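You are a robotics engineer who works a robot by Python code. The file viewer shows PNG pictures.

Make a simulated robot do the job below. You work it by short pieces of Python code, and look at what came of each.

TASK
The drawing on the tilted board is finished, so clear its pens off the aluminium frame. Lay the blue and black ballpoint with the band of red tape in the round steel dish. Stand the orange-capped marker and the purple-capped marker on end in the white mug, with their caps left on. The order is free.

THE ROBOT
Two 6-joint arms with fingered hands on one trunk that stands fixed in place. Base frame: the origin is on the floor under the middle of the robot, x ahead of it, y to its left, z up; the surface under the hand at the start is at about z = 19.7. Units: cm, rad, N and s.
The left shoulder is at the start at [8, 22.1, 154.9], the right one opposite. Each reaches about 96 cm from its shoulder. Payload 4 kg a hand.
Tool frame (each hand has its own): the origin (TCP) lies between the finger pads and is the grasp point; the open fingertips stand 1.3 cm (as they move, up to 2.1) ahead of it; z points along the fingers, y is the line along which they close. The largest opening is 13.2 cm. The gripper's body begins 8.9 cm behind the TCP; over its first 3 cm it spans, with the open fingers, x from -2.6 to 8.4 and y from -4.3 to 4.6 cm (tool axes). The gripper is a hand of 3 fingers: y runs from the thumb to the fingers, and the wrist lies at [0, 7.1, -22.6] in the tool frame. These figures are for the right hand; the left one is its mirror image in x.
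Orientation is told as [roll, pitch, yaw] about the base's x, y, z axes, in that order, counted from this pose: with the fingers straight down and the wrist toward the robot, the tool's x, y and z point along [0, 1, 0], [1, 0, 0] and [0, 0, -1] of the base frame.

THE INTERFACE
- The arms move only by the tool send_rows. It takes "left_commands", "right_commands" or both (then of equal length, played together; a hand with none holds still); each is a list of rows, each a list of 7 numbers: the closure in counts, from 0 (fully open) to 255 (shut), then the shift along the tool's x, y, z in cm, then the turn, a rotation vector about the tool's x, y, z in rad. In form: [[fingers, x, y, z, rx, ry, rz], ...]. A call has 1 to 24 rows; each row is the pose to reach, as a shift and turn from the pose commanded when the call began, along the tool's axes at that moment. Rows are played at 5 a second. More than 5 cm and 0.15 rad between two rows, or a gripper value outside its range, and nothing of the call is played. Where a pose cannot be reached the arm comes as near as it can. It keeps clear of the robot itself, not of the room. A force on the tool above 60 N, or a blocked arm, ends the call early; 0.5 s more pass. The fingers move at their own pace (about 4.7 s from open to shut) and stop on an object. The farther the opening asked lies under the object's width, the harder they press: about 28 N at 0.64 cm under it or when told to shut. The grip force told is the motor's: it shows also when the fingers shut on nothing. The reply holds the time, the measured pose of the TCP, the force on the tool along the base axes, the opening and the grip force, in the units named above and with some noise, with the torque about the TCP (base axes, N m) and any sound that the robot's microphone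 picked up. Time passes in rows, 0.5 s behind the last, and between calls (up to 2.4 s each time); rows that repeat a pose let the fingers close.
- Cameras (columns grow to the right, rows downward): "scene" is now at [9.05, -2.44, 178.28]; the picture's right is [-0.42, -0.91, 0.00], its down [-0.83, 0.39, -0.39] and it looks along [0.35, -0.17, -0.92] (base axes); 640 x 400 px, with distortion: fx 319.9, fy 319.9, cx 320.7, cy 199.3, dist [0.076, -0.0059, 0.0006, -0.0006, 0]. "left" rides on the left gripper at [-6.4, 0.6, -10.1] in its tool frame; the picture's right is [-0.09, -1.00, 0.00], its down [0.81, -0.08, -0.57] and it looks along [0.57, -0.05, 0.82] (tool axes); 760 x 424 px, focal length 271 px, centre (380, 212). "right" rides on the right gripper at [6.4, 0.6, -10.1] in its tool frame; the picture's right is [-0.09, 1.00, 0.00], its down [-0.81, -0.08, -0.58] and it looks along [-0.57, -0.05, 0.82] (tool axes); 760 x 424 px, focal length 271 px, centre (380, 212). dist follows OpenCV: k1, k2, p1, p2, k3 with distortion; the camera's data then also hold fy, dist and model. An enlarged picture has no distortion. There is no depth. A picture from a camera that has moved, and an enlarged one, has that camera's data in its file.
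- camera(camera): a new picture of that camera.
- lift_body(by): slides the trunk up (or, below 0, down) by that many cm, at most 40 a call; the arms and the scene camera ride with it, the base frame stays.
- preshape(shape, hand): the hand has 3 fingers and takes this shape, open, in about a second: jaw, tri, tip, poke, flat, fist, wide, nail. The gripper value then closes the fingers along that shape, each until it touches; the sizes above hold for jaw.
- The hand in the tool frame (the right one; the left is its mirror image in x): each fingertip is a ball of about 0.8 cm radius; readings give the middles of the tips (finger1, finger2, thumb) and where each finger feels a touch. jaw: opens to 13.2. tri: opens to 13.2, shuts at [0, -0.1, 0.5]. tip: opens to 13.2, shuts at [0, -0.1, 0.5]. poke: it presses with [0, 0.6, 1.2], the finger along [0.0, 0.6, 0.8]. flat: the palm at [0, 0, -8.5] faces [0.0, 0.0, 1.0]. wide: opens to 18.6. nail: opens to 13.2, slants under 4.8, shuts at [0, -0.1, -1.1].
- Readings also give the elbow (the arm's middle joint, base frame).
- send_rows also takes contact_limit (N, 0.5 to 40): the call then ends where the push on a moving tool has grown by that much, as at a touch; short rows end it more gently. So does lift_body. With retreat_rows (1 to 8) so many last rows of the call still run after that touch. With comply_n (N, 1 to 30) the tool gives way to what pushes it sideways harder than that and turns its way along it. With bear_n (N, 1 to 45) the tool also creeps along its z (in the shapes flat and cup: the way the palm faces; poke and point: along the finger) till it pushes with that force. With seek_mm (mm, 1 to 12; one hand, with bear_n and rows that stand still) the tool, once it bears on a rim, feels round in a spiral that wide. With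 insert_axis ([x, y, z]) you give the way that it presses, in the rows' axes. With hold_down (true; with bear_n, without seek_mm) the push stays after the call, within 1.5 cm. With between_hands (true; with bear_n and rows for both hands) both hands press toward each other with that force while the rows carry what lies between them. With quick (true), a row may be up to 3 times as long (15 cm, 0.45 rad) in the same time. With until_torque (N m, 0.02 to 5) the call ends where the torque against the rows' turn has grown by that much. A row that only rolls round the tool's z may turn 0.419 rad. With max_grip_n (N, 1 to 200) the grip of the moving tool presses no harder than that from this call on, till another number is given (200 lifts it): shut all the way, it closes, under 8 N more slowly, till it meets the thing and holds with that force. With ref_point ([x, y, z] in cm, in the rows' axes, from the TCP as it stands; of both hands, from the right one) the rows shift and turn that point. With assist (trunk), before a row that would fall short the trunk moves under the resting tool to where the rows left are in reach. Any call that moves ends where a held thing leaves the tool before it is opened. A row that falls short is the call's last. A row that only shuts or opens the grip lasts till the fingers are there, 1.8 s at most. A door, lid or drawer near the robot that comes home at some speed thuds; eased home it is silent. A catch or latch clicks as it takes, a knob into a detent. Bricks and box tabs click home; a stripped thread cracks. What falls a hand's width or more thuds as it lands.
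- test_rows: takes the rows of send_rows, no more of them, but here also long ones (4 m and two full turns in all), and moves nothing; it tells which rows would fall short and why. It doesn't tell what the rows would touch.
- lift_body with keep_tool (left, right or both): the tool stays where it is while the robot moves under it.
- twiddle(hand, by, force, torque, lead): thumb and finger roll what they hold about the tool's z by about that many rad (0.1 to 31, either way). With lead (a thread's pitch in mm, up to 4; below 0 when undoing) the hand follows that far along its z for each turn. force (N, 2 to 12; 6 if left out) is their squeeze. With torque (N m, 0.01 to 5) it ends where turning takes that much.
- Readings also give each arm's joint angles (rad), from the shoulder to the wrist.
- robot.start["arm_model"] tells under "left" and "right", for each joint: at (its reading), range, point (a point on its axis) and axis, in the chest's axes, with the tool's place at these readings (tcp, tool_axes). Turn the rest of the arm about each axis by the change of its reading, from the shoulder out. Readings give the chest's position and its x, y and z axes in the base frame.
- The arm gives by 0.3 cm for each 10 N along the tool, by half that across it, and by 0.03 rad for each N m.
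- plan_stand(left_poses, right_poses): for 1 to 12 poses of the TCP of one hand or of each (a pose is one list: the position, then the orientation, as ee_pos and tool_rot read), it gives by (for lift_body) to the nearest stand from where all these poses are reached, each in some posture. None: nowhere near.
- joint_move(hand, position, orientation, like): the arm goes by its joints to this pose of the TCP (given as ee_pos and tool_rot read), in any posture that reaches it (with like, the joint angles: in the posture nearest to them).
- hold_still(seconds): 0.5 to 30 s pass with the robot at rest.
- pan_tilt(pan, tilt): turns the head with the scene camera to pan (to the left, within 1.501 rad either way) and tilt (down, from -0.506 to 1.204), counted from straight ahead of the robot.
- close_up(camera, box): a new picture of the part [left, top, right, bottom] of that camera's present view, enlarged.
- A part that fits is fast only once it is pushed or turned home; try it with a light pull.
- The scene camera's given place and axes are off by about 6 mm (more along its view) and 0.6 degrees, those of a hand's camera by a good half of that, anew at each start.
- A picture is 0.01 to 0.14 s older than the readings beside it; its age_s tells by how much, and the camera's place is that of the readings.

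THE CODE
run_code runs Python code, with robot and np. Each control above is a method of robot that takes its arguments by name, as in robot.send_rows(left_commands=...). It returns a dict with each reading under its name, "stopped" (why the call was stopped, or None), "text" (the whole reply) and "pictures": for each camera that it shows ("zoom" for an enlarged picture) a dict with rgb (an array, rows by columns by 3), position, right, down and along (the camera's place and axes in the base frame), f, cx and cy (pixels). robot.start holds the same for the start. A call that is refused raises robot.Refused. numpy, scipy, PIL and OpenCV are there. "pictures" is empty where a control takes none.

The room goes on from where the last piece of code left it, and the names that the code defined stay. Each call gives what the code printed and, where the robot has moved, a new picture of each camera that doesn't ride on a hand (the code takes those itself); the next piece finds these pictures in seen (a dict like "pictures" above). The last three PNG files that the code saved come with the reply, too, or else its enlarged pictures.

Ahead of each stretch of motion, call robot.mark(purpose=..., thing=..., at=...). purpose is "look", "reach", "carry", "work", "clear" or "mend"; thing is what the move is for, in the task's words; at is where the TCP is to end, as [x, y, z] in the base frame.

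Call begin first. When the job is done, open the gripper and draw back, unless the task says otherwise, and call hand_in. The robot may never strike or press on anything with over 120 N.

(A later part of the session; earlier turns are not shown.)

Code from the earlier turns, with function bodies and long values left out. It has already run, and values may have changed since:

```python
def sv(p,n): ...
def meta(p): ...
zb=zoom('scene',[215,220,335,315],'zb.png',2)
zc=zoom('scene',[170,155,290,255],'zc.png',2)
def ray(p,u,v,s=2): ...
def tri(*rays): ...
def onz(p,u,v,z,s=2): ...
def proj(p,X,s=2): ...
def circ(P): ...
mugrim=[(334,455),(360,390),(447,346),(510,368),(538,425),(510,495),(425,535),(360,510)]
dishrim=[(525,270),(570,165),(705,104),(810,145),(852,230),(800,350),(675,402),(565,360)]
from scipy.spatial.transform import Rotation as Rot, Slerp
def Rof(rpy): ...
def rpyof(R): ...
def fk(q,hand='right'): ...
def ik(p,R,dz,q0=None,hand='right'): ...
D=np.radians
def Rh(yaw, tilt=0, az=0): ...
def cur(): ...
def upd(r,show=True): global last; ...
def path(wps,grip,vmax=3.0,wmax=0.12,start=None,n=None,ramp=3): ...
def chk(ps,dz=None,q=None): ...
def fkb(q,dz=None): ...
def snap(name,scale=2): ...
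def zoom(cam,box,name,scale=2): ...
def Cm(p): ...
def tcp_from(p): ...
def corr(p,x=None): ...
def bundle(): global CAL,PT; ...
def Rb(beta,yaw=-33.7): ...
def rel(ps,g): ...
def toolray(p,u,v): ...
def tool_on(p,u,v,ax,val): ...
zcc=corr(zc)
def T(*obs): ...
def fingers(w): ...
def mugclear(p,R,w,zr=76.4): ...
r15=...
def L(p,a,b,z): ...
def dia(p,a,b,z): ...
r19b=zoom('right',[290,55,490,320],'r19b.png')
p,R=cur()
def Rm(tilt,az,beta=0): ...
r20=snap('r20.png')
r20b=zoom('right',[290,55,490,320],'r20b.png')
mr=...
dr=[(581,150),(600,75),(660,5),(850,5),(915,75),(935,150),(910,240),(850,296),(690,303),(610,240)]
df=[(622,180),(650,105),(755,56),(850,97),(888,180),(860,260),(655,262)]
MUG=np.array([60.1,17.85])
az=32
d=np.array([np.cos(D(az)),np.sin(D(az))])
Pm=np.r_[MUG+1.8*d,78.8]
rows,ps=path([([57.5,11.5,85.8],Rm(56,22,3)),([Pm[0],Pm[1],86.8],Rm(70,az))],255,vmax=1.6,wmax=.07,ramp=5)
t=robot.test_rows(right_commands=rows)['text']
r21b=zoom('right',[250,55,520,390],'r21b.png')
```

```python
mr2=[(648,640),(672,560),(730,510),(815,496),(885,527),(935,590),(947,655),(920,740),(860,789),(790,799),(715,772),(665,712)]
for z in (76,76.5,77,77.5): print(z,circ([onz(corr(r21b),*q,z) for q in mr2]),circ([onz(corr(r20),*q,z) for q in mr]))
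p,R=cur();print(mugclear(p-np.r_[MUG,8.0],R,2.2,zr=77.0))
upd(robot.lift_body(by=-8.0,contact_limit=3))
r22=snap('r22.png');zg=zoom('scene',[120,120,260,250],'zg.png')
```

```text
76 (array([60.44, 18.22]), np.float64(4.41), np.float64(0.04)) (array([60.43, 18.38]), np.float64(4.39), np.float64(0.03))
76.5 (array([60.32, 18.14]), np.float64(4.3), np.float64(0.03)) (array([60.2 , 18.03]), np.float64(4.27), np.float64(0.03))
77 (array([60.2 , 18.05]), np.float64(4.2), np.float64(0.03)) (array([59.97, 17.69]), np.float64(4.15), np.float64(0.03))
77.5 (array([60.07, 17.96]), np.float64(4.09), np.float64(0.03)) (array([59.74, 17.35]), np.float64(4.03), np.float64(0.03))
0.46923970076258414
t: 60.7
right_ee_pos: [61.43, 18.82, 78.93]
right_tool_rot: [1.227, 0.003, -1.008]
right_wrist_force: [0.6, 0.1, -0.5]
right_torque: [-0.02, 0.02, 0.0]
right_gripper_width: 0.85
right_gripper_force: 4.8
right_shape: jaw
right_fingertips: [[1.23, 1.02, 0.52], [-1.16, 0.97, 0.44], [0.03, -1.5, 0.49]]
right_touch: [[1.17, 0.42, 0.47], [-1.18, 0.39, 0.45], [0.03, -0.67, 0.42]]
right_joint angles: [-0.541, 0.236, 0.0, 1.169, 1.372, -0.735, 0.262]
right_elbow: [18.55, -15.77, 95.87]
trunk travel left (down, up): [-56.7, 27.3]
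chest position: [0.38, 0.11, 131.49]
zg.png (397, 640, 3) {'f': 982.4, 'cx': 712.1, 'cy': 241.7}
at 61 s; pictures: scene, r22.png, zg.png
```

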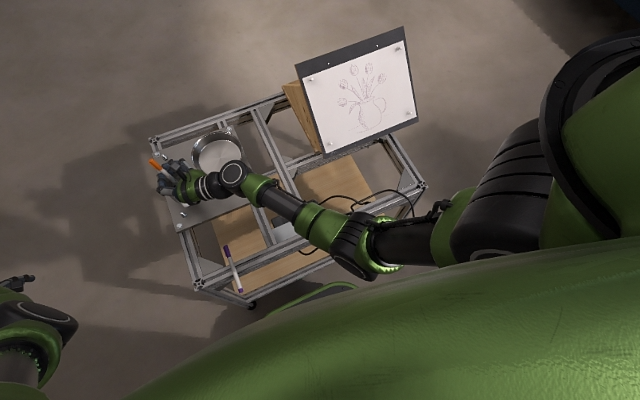

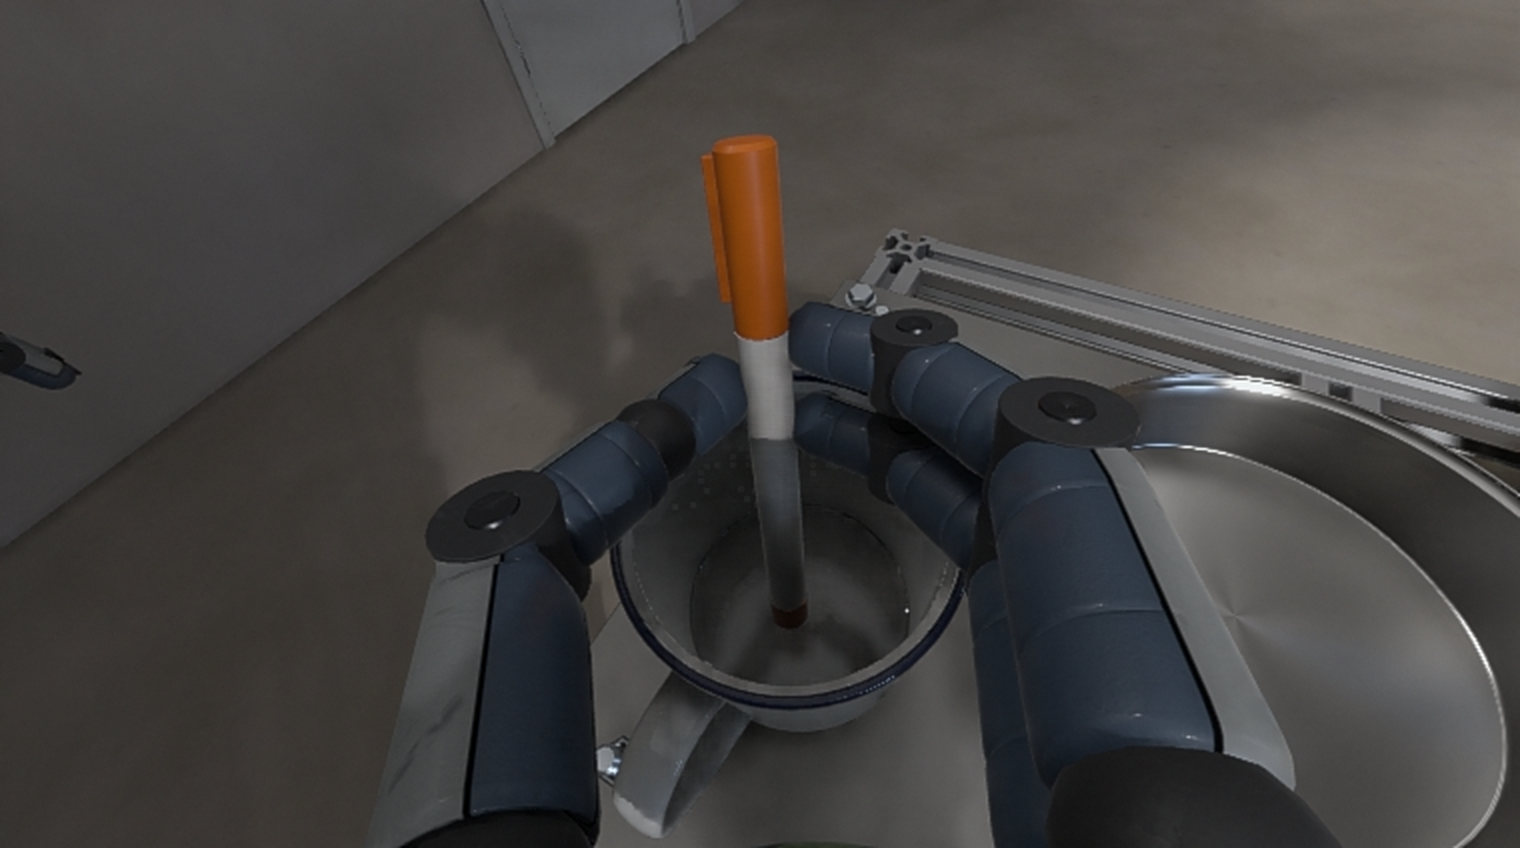

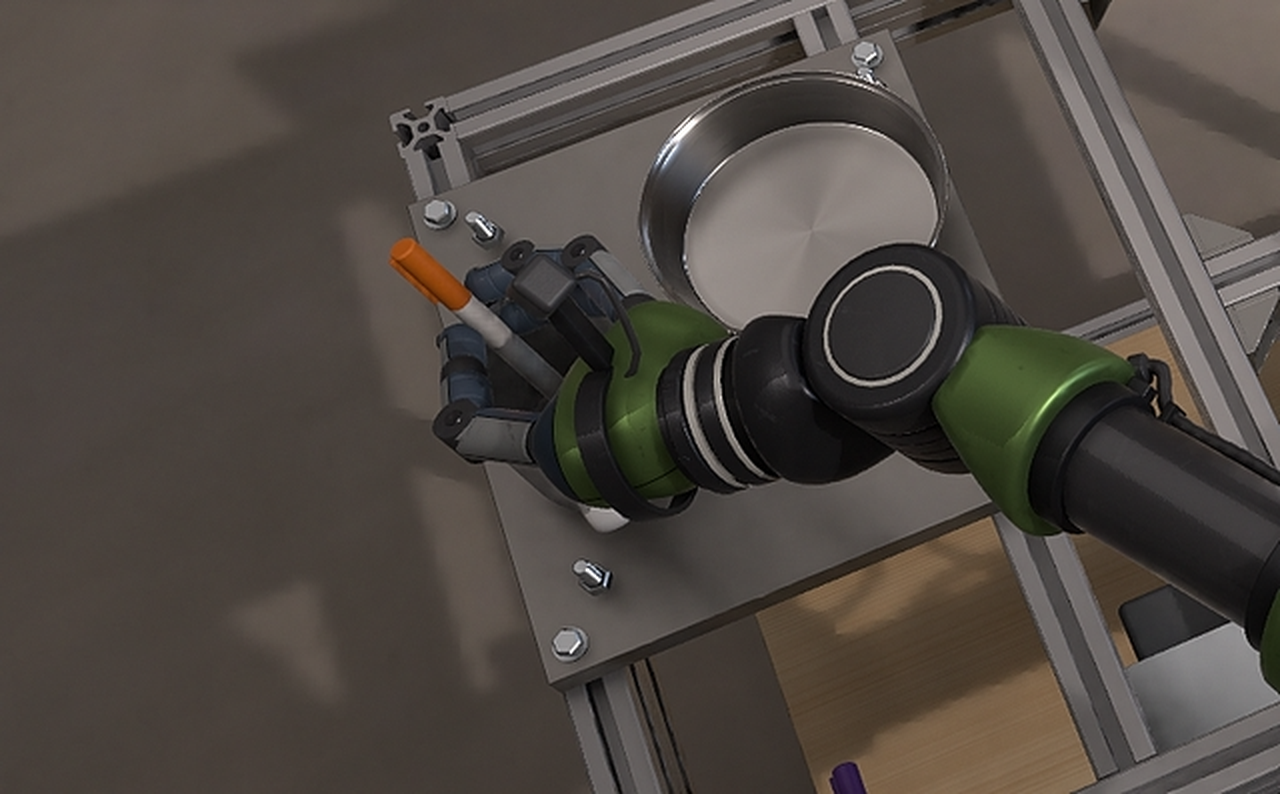

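```python
p,R=cur()
robot.mark(purpose='clear',thing='orange-capped marker',at=list(map(float,p-4*R[:,2]+[0,0,.6])))
upd(robot.send_rows(right_commands=[[212,0,0,0,0,0,0]]*2+[[212,.1,0,-.5,0,0,0],[212,.3,0,-1.6,0,0,0],[212,.5,0,-3,0,0,0],[212,.6,0,-4,0,0,0]]),False)
r23=snap('r23.png')
robot.mark(purpose='reach',thing='purple-capped marker',at=[37.0,12.65,68])
rows,ps=path([([50,14.5,81.5],Rm(50,20)),([41,13,78],Rm(16,6)),([37.0,12.65,72],Rm(0,0))],207,vmax=3,wmax=.12)
print(len(rows));chk(ps[::2])
t=robot.test_rows(right_commands=rows)['text'];print(t)
if 'every row' in t: upd(robot.send_rows(right_commands=rows))
r24=snap('r24.png');r24b=zoom('right',[290,55,490,320],'r24b.png');print(tcp_from(r24b)[0])
```

```text
14
[57.58 16.71 81.04] [ 68.   0. -59.] [-0.56  0.1   0.    1.43  1.19 -0.75  0.51] 0.0
[53.42 15.39 81.43] [ 59.   0. -65.] [-0.64  0.01  0.    1.65  0.84 -0.74  1.01] 0.0
[49.22 14.34 81.48] [ 48.  -0. -71.] [-0.72 -0.03  0.    1.8   0.52 -0.85  1.49] 0.0
[45.86 13.7  80.75] [ 36.  -0. -77.] [-0.77 -0.02  0.    1.85  0.39 -1.02  1.81] 0.0
[42.87 13.23 79.22] [ 24.  -0. -81.] [-0.79  0.01  0.    1.84  0.38 -1.15  2.02] 0.0
[39.84 12.88 76.83] [ 11.   0. -86.] [-0.78  0.03  0.    1.79  0.43 -1.23  2.18] 0.0
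[37.44 12.68 72.84] [  2.   0. -89.] [-0.77  0.05  0.    1.67  0.5  -1.22  2.26] 0.0
every row is in reach
right fingertips at the last pose, as now bent (base frame): [[38.3, 10.6, 71.5], [35.9, 10.6, 71.5], [37.1, 14.6, 71.5]]
t: 66.4
right_ee_pos: [37.0, 12.44, 72.04]
right_tool_rot: [-0.003, -0.005, -1.577]
right_wrist_force: [-0.5, 0.6, -0.1]
right_torque: [0.01, 0.0, 0.03]
right_gripper_width: 2.46
right_gripper_force: 0.0
right_shape: jaw
right_fingertips: [[1.19, 1.98, 0.55], [-1.23, 2.01, 0.52], [0.1, -2.22, 0.39]]
right_joint angles: [-0.759, 0.04, 0.0, 1.655, 0.515, -1.216, 2.272]
right_elbow: [12.05, -18.47, 94.28]
right joints allow a turn about the tool's z of: [0.524, -1.396]
trunk travel left (down, up): [-56.7, 27.3]
chest position: [0.22, 0.17, 131.56]
r24b.png (424, 760, 3) {'f': 433.7, 'cx': 364.0, 'cy': 251.2}
[37.15 12.46 72.13]
at 66 s; pictures: scene, r23.png, r24.png, r24b.png
```

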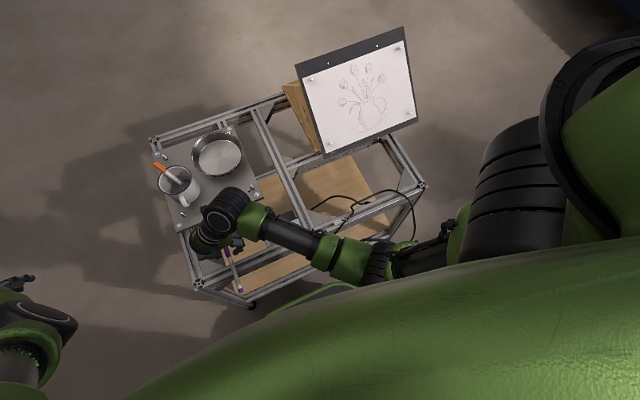

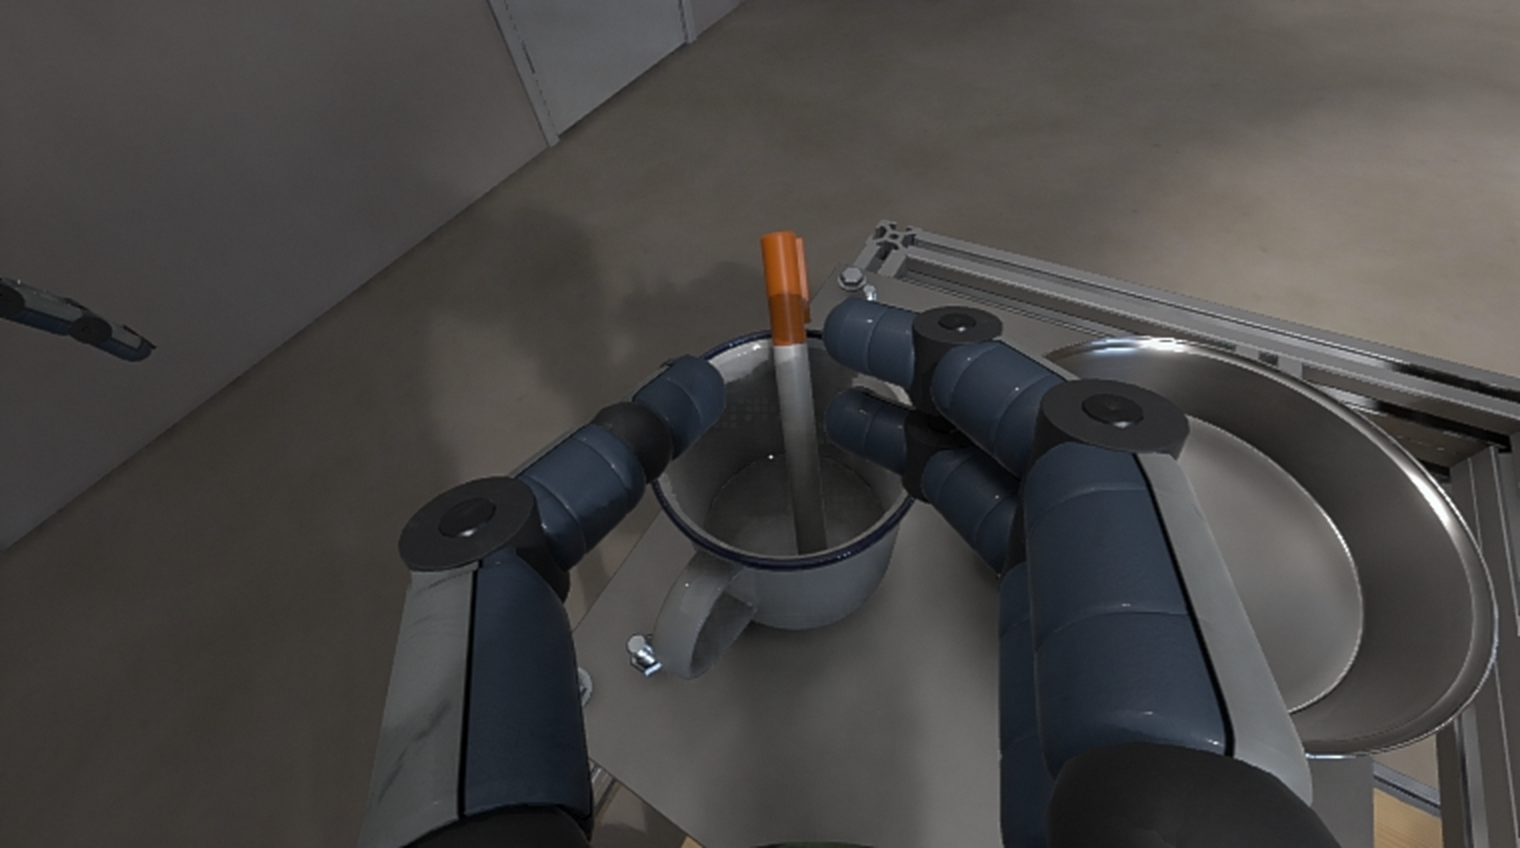

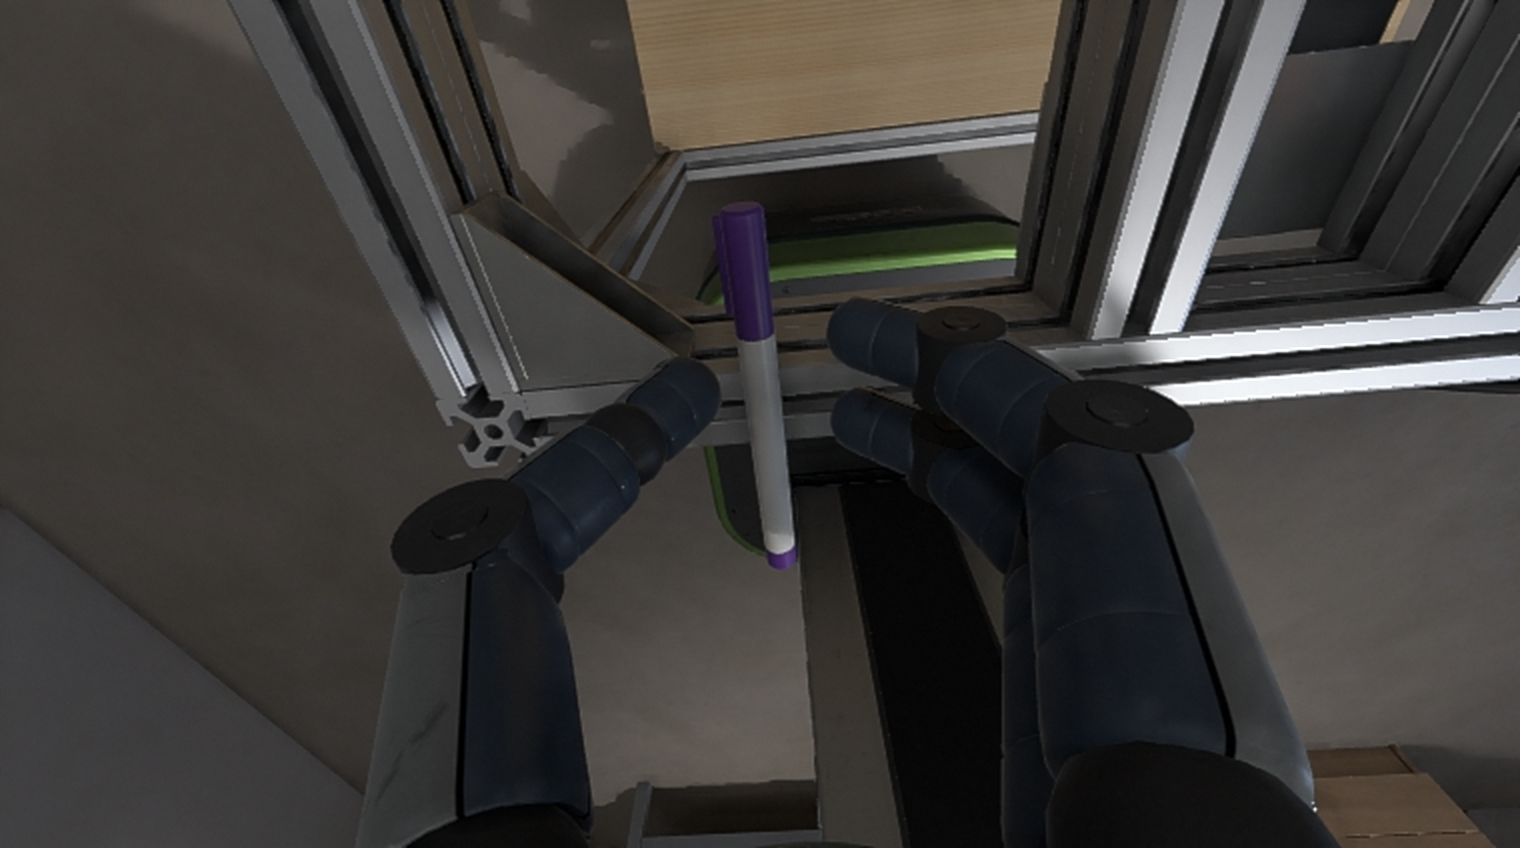

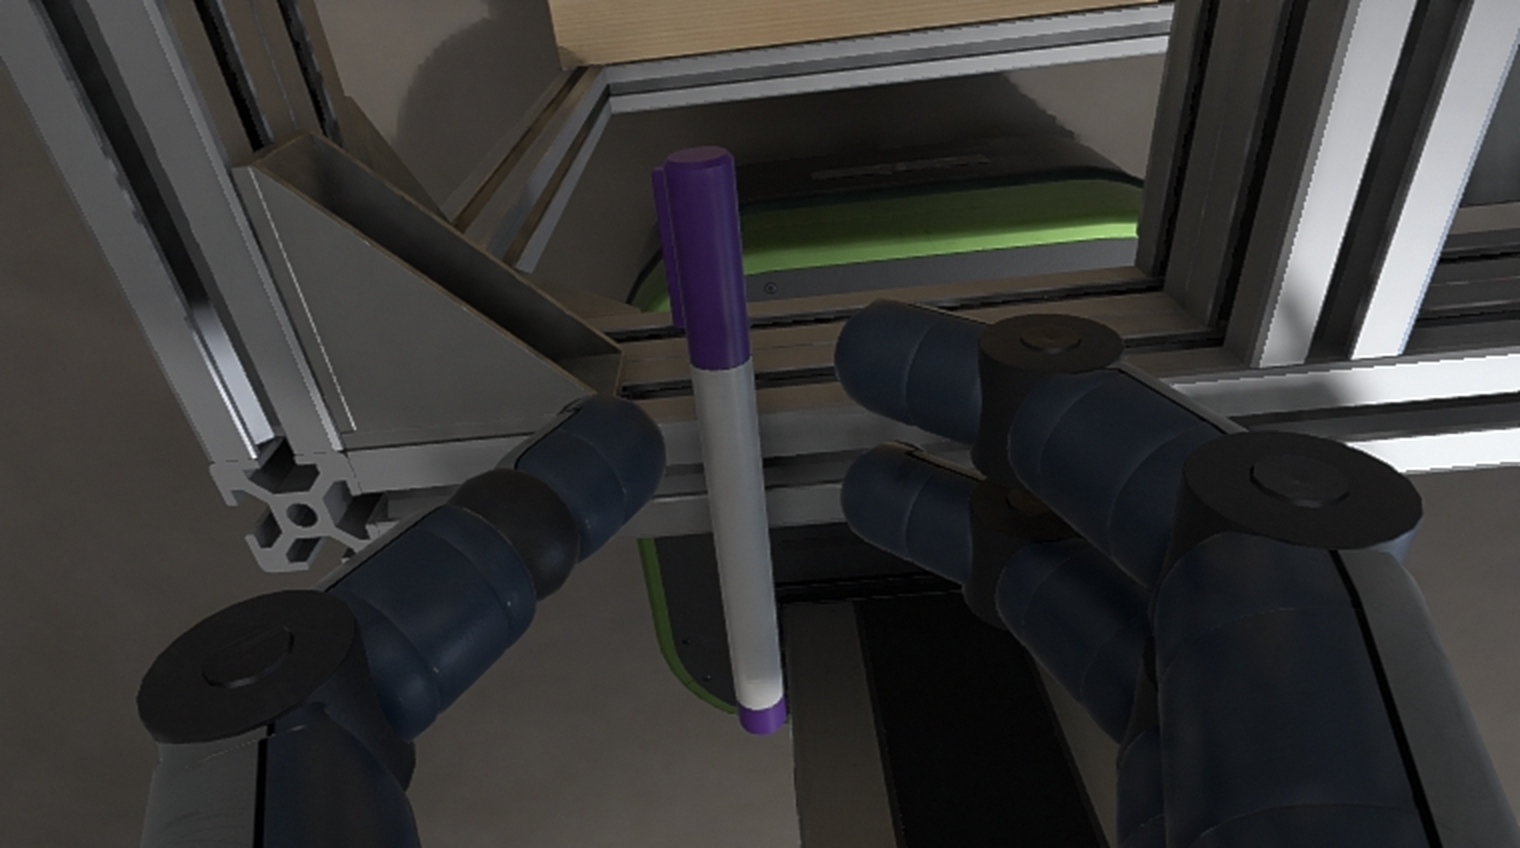

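```python
for z in (4.0,4.3,4.6): print(z,L(r24b,(699,157),(763,716),z),tool_on(r24b,721,362,2,z),'rail',tool_on(r24b,680,418,2,z+.57),tool_on(r24b,850,405,2,z+.57),tool_on(r24b,690,533,2,z+.57))
print(T((r24b,302,516),(zb,217,615),(r15,122,409)))
```

```text
4.0 (13.04, array([ 3.16, -0.5 ,  4.  ]), array([-9.88, -0.45,  4.  ])) [-0.39 -0.51  4.  ] rail [-1.78 -1.46  4.57] [-1.81  1.85  4.57] [-4.6  -1.61  4.57]
4.3 (13.31, array([ 3.09, -0.52,  4.3 ]), array([-10.22,  -0.46,   4.3 ])) [-0.53 -0.53  4.3 ] rail [-1.95 -1.5   4.87] [-1.98  1.89  4.87] [-4.83 -1.65  4.87]
4.6 (13.59, array([ 3.02, -0.53,  4.6 ]), array([-10.57,  -0.48,   4.6 ])) [-0.68 -0.54  4.6 ] rail [-2.12 -1.53  5.17] [-2.15  1.92  5.17] [-5.05 -1.69  5.17]
(array([33.66, 22.14, 67.38]), [0.15, 0.08, 0.17])
at 66 s; pictures: none, as the robot has not moved
```

```python
rows=[[210,0,-.2,.5,0,0,0],[213,-.05,-.45,1.5,0,0,0],[216,-.05,-.45,2.6,0,0,0],[216,-.05,-.45,3.5,0,0,0],[216,-.05,-.45,4.1,0,0,0]]
upd(robot.send_rows(right_commands=rows,contact_limit=3))
r25b=zoom('right',[290,75,490,340],'r25b.png');print(tcp_from(r25b)[0])
```

```text
t: 68.5
right_ee_pos: [36.98, 13.03, 67.96]
right_tool_rot: [-0.003, -0.005, -1.575]
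right_wrist_force: [0.1, 0.3, -0.7]
right_torque: [-0.04, 0.02, 0.02]
right_gripper_width: 2.11
right_gripper_force: 0.0
right_shape: jaw
right_fingertips: [[1.19, 1.77, 0.5], [-1.19, 1.82, 0.49], [0.03, -1.98, 0.44]]
right_joint angles: [-0.773, 0.058, 0.0, 1.513, 0.536, -1.105, 2.215]
right_elbow: [12.17, -17.79, 94.63]
right joints allow a turn about the tool's z of: [0.524, -1.571]
trunk travel left (down, up): [-56.7, 27.3]
chest position: [0.22, 0.18, 131.56]
r25b.png (424, 760, 3) {'f': 433.7, 'cx': 364.0, 'cy': 219.2}
[37.01 13.12 68.01]
at 68 s; pictures: scene, r25b.png
```

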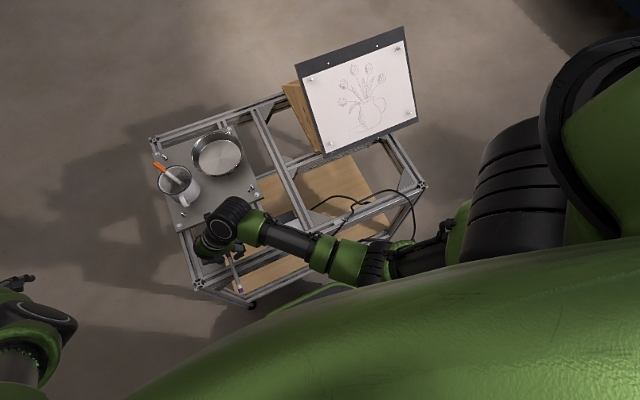

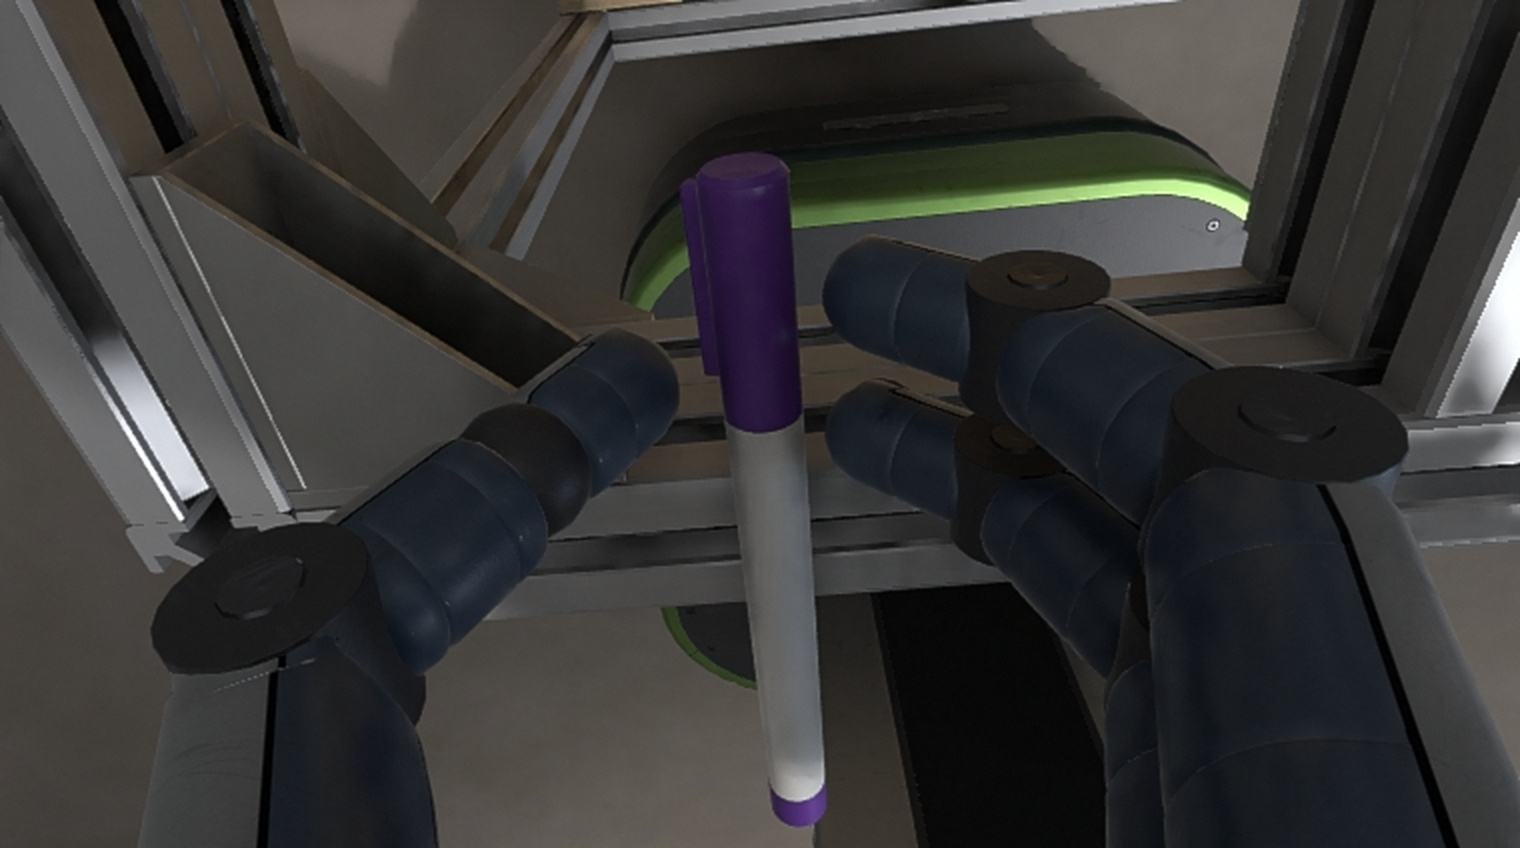

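```python
for z in (.3,.5,.7): print(z,L(r25b,(743,168),(799,803),z),tool_on(r25b,711,375,2,z),'rail',tool_on(r25b,680,478,2,z+.57),tool_on(r25b,840,466,2,z+.57))
zz=np.interp(13.62,[L(r25b,(743,168),(799,803),z)[0] for z in (0,1)],[0,1]);print(zz)
dzz=float(np.clip(zz-0.47,-.25,.25))
upd(robot.send_rows(right_commands=[[222,-.28,0.1,dzz,0,0,0],[255,-.28,0.1,dzz,0,0,0],[255,-.28,0.1,dzz,0,0,0]],max_grip_n=5))
r26b=zoom('right',[290,75,490,340],'r26b.png');print(tcp_from(r26b)[0])
```

```text
0.3 (13.52, array([3.1 , 0.14, 0.3 ]), array([-10.42,   0.16,   0.3 ])) [ 0.21 -0.57  0.3 ] rail [-2.01 -1.32  0.87] [-2.01  1.27  0.87]
0.5 (13.77, array([3.04, 0.13, 0.5 ]), array([-10.74,   0.15,   0.5 ])) [ 0.09 -0.58  0.5 ] rail [-2.16 -1.35  1.07] [-2.16  1.28  1.07]
0.7 (14.03, array([2.97, 0.13, 0.7 ]), array([-11.06,   0.15,   0.7 ])) [-0.02 -0.6   0.7 ] rail [-2.31 -1.38  1.27] [-2.32  1.3   1.27]
0.382812499999999
t: 70.3
right_ee_pos: [36.72, 12.92, 67.98]
right_tool_rot: [-0.001, -0.005, -1.575]
right_wrist_force: [-0.3, -0.4, -0.2]
right_mean force: [0.07, -0.05, -0.05]
right_torque: [0.01, -0.02, 0.02]
right_gripper_width: 0.82
right_gripper_force: 3.7
right_shape: jaw
right_fingertips: [[1.19, 1.16, 0.51], [-1.2, 1.2, 0.48], [-0.03, -1.27, 0.4]]
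right_touch: [[1.19, 0.59, 0.51], [-1.09, 0.68, 0.46], [0.13, -0.79, 0.5]]
right_joint angles: [-0.775, 0.051, 0.0, 1.525, 0.534, -1.107, 2.22]
right_elbow: [12.17, -18.29, 94.28]
right joints allow a turn about the tool's z of: [0.524, -1.571]
trunk travel left (down, up): [-56.7, 27.3]
chest position: [0.22, 0.18, 131.56]
r26b.png (424, 760, 3) {'f': 433.7, 'cx': 364.0, 'cy': 219.2}
[36.71 12.98 68.01]
at 70 s; pictures: scene, r26b.png
```

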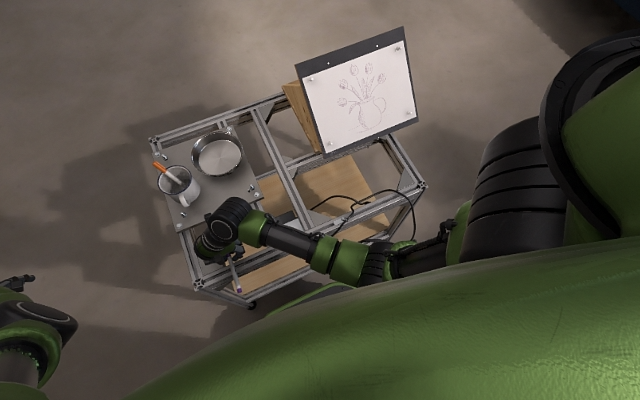

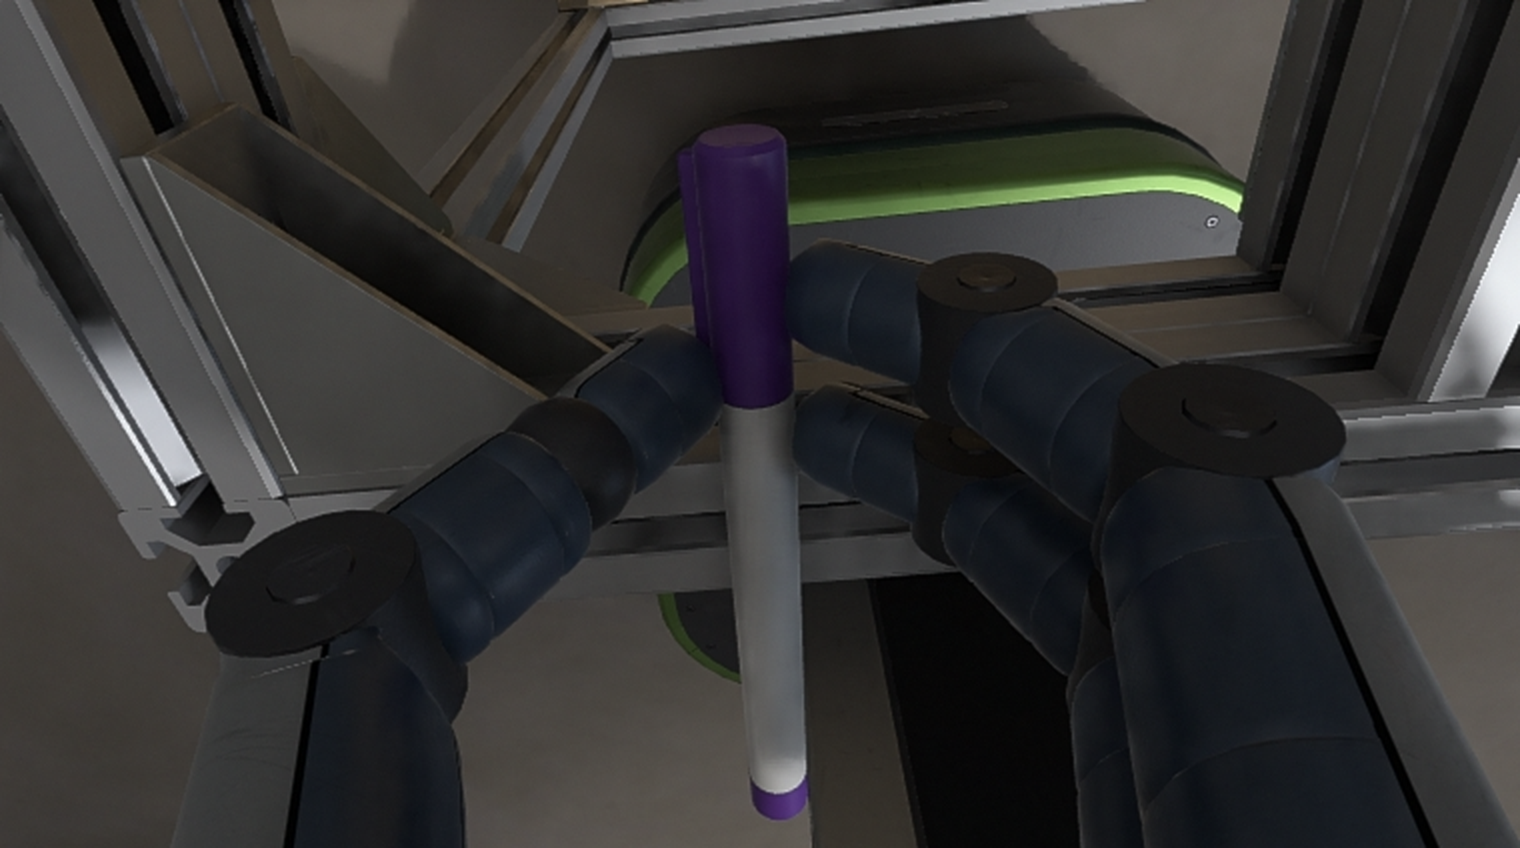

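```python
zh=zoom('scene',[135,145,215,220],'zh.png')
```

```text
zh.png (397, 640, 3) {'f': 1709.8, 'cx': 1083.6, 'cy': 287.3}
at 70 s; pictures: zh.png
```

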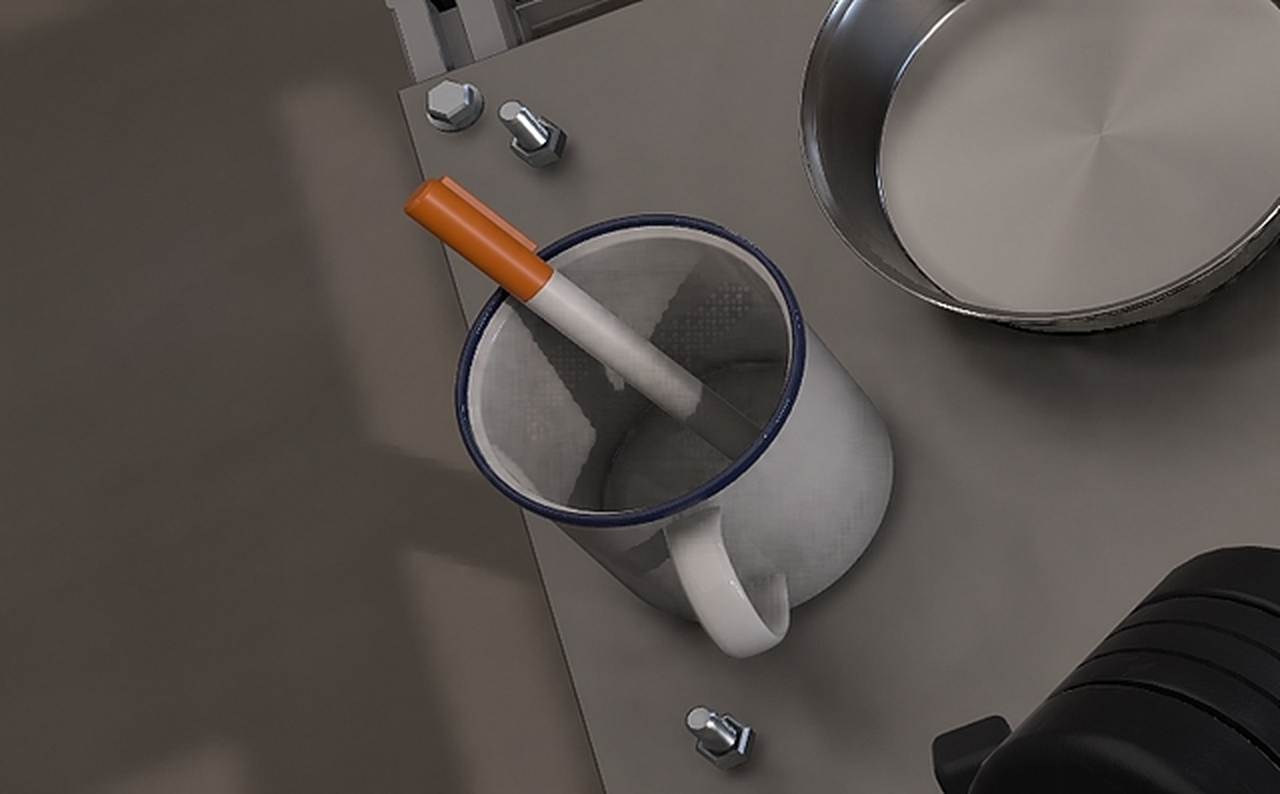

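```python
A_=T((zh,422,196),(r23,778,237))[0];B_=T((zh,540,287),(r23,790,343))[0];print(A_,B_,np.degrees(np.arctan2(*(A_-B_)[[1,0]])))
print(circ([onz(corr(zh),*q,76.7) for q in [(461,400),(490,310),(560,245),(660,219),(750,248),(799,330),(770,430),(700,495),(610,521),(510,487)]]))
MUG=np.array([60.2,18.0]);d=np.array([np.cos(D(35)),np.sin(D(35))]);l=np.array([-d[1],d[0]])
Pm=np.r_[MUG+0.6*d+1.8*l,78.9];print(Pm)
robot.mark(purpose='carry',thing='purple-capped marker',at=list(map(float,Pm)))
p,R=cur()
rows,ps=path([(p+[0.2,0,1.8],Rm(0,0)),([42,13.6,76],Rm(17,8)),([51,16.3,85.5],Rm(48,20)),([Pm[0],Pm[1],88.6],Rm(75,30))],255,vmax=1.9,wmax=.08,ramp=5)
print(len(rows));chk(ps[::3]);print(np.array([p+R@[-10.3,0,.5] for p,R in ps])[::2])
print(mugclear(Pm-np.r_[MUG,0],Rm(75,30),2.2,zr=76.9))
t=robot.test_rows(right_commands=rows[:24])['text'];print(t)
```

```text
[64.29 20.11 80.38] [61.66 18.46 78.97] 32.251706808588736
(array([60.  , 17.55]), np.float64(4.22), np.float64(0.04))
[59.66 19.82 78.9 ]
24
[36.73 12.92 68.35] [ -0.  -0. -90.] [-0.77  0.05  0.    1.53  0.53 -1.12  2.23] 0.0
[37.65 12.98 71.47] [  2.   0. -89.] [-0.77  0.05  0.    1.62  0.51 -1.18  2.23] 0.0
[41.16 13.46 75.12] [ 14.   0. -83.] [-0.77  0.05  0.    1.71  0.45 -1.17  2.09] 0.0
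[44.23 14.1  78.7 ] [ 26.  -0. -78.] [-0.78  0.03  0.    1.79  0.41 -1.12  1.93] 0.0
[47.72 15.17 82.81] [ 38.  -0. -74.] [-0.76  0.04  0.    1.83  0.42 -1.05  1.74] 0.0
[51.66 16.53 85.85] [ 50.   0. -69.] [-0.71  0.05  0.    1.81  0.53 -0.92  1.48] 0.0
[55.61 18.06 87.66] [ 63.   0. -65.] [-0.66  0.08  0.    1.7   0.76 -0.78  1.1 ] 0.0
[58.83 19.45 88.51] [ 73.   0. -61.] [-0.61  0.14  0.    1.55  1.05 -0.71  0.69] 0.0
[[26.43 12.95 67.86]
 [26.71 12.9  69.62]
 [28.62 12.63 71.38]
 [31.33 12.34 72.21]
 [33.93 12.19 73.09]
 [36.93 12.37 74.53]
 [40.2  12.92 76.12]
 [43.9  13.81 77.35]
 [47.76 14.93 77.88]
 [51.68 16.29 78.29]
 [55.29 17.7  78.51]
 [57.35 18.55 78.53]]
0.629613410256262
every row is in reach
right fingertips at the last pose, as now bent (base frame): [[60.9, 19.1, 89.7], [60.4, 18.8, 87.4], [59.3, 21.1, 88.6]]
at 70 s; pictures: scene
```

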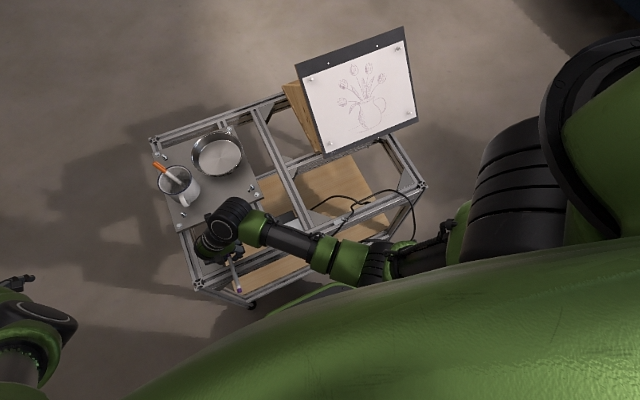

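```python
upd(robot.send_rows(right_commands=[[255,0,0,-.15,0,0,0],[255,0.03,0,-.4,0,0,0],[255,0.06,0,-.7,0,0,0]]))
r27b=zoom('right',[290,75,490,340],'r27b.png');print(tcp_from(r27b)[0])
```

```text
t: 71.3
right_ee_pos: [36.87, 12.79, 68.62]
right_tool_rot: [-0.003, -0.005, -1.575]
right_wrist_force: [-0.1, -0.6, -0.2]
right_torque: [0.0, -0.02, -0.02]
right_gripper_width: 0.81
right_gripper_force: 4.3
right_shape: jaw
right_fingertips: [[1.19, 1.36, 0.64], [-1.2, 1.2, 0.48], [-0.03, -1.27, 0.4]]
right_touch: [[1.19, 0.56, 0.5], [-1.1, 0.64, 0.54], [0.21, -0.56, 0.45]]
right_joint angles: [-0.771, 0.047, 0.0, 1.546, 0.531, -1.122, 2.227]
right_elbow: [12.16, -18.25, 94.39]
right joints allow a turn about the tool's z of: [0.524, -1.571]
trunk travel left (down, up): [-56.7, 27.3]
chest position: [0.22, 0.17, 131.56]
r27b.png (424, 760, 3) {'f': 433.7, 'cx': 364.0, 'cy': 219.2}
[36.91 12.85 68.73]
at 71 s; pictures: scene, r27b.png
```

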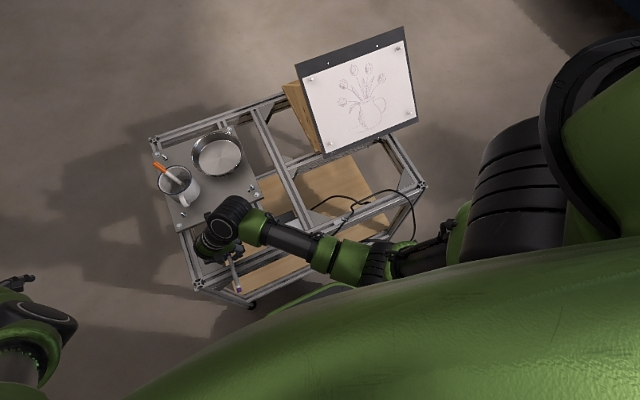

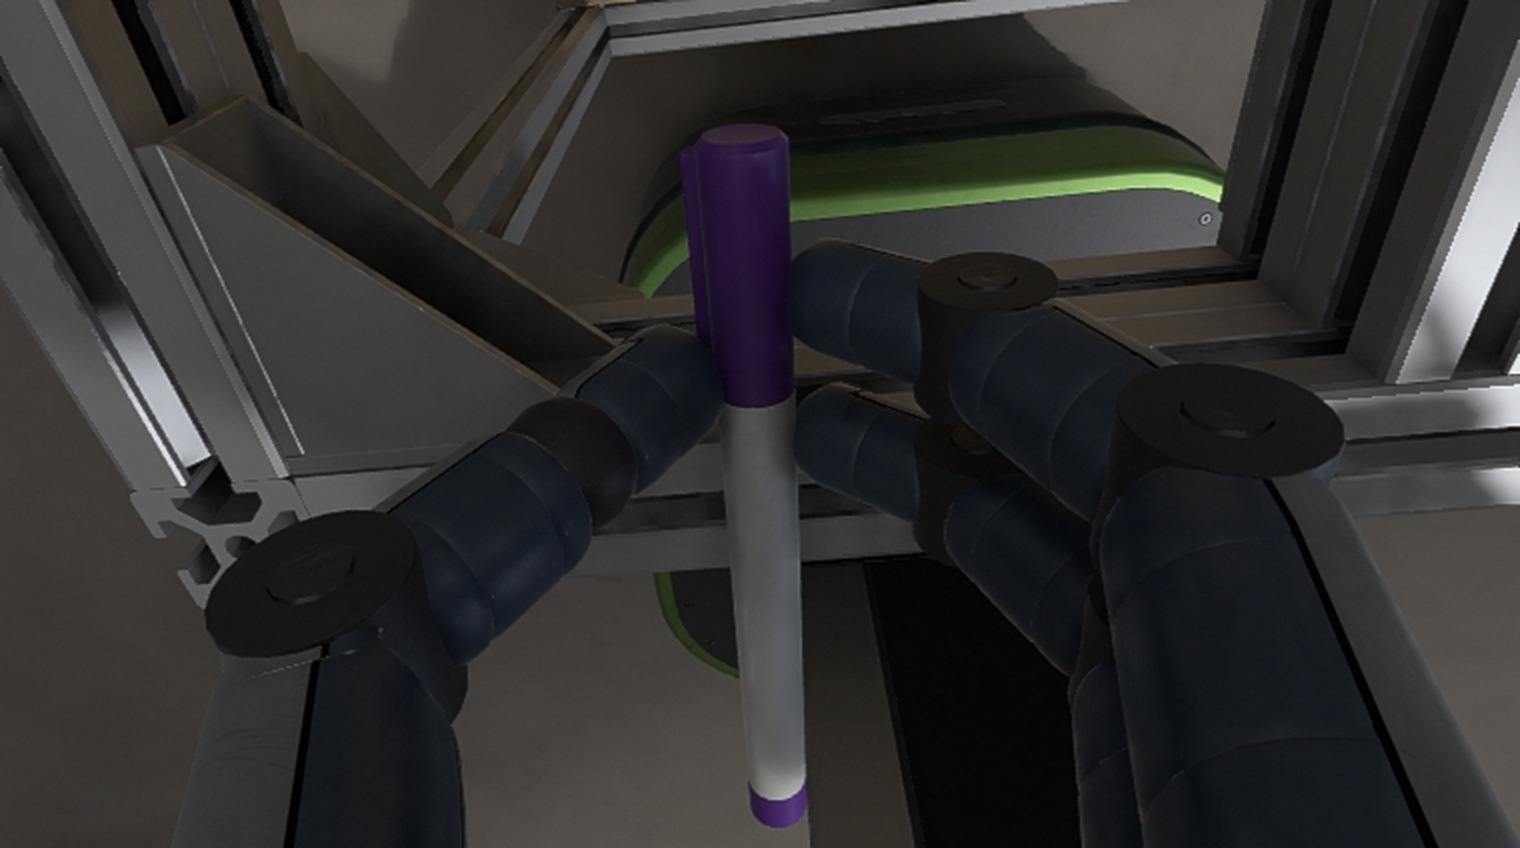

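```python
p,R=cur()
rows,ps=path([(p+[0.25,0,1.4],Rm(0,0)),([42,13.6,76],Rm(17,8)),([51,16.3,85.5],Rm(48,20)),([Pm[0],Pm[1],88.7],Rm(75,30))],255,vmax=1.9,wmax=.08,ramp=5,n=24)
t=robot.test_rows(right_commands=rows)['text'];print(t)
if 'every row' in t: upd(robot.send_rows(right_commands=rows))
r28b=zoom('right',[250,95,520,410],'r28b.png');print(tcp_from(r28b)[0])
```

```text
every row is in reach
right fingertips at the last pose, as now bent (base frame): [[60.9, 19.2, 89.9], [60.2, 18.9, 87.6], [59.2, 21.2, 88.8]]
t: 76.6
right_ee_pos: [59.6, 19.89, 88.94]
right_tool_rot: [1.314, 0.002, -1.047]
right_wrist_force: [-0.4, 0.6, -0.6]
right_torque: [0.0, 0.0, -0.02]
right_gripper_width: 0.82
right_gripper_force: 3.9
right_shape: jaw
right_fingertips: [[1.19, 1.36, 0.64], [-1.2, 1.2, 0.48], [-0.03, -1.27, 0.4]]
right_touch: [[1.19, 0.64, 0.5], [-1.15, 0.68, 0.5], [0.23, -0.59, 0.51]]
right_joint angles: [-0.602, 0.147, 0.0, 1.525, 1.138, -0.698, 0.569]
right_elbow: [15.56, -17.05, 94.93]
right joints allow a turn about the tool's z of: [1.047, -4.712]
trunk travel left (down, up): [-56.7, 27.3]
chest position: [0.26, 0.18, 131.56]
r28b.png (424, 760, 3) {'f': 364.9, 'cx': 373.3, 'cy': 157.5}
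[59.58 19.92 89.04]
at 77 s; pictures: scene, r28b.png
```

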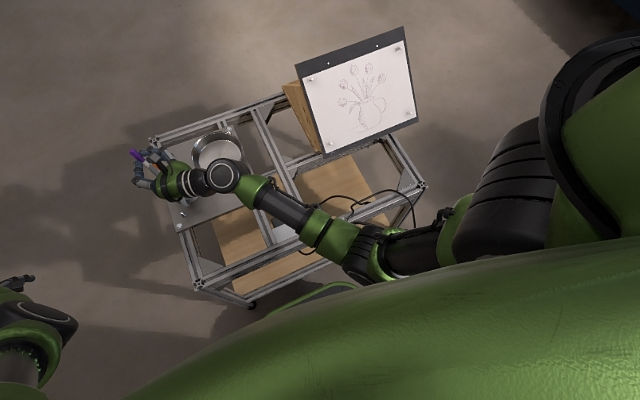

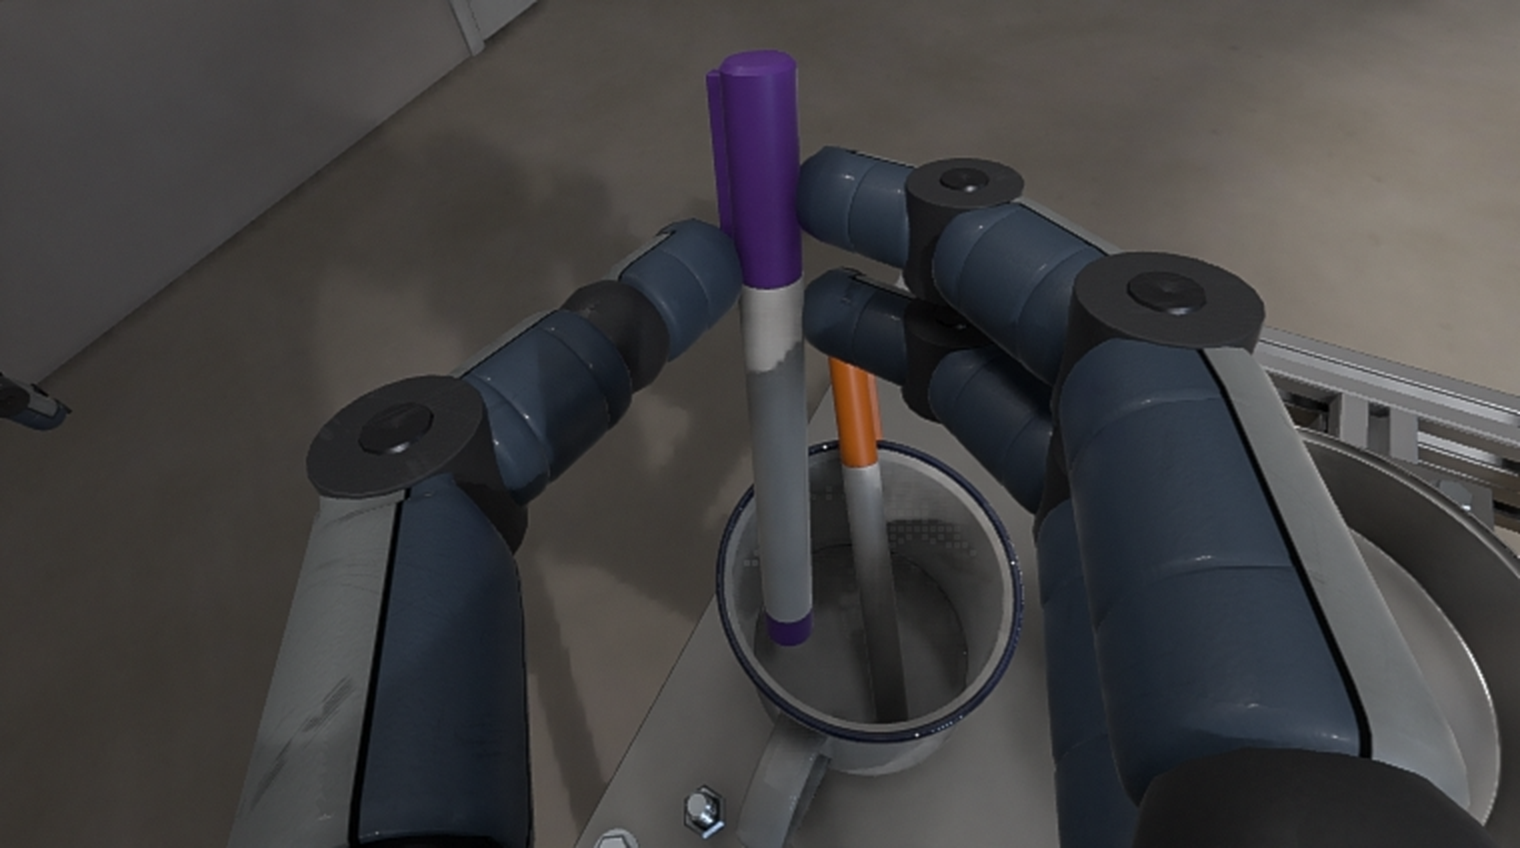

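```python
mr3=[(720,580),(745,497),(825,448),(890,443),(960,480),(1005,540),(1019,605),(995,680),(940,725),(875,738),(800,715),(745,660)]
c,r_,e=circ([onz(corr(r28b),*q,76.7) for q in mr3]);print(c,r_,e)
a,R=tcp_from(r28b)
top=tool_on(r28b,758,63,2,.5);bt=tool_on(r28b,790,630,0,top[0]-13.62);print(top,bt);B_=a+R@bt;print(B_,'along',(B_[:2]-c)@d,'left',(B_[:2]-c)@l)
for uv,z in [((860,462),76.8),((890,700),69.8)]:
    X=onz(corr(r28b),*uv,z);print('orange',(X[:2]-c)@d,(X[:2]-c)@l)
print('tcp',(a[:2]-c)@d,(a[:2]-c)@l)
```

```text
[60.28 18.08] 4.26 0.04
[3.39 0.15 0.5 ] [-10.23  -0.26  -0.01]
[57.19 18.86 79.15] along -2.078887145026322 left 2.4029366557896656
orange 3.4274722569011016 -0.5755231360930093
orange -1.9942356442861267 -0.632169953045911
tcp 0.4883747726401924 1.905901054171395
at 77 s; pictures: none, as the robot has not moved
```

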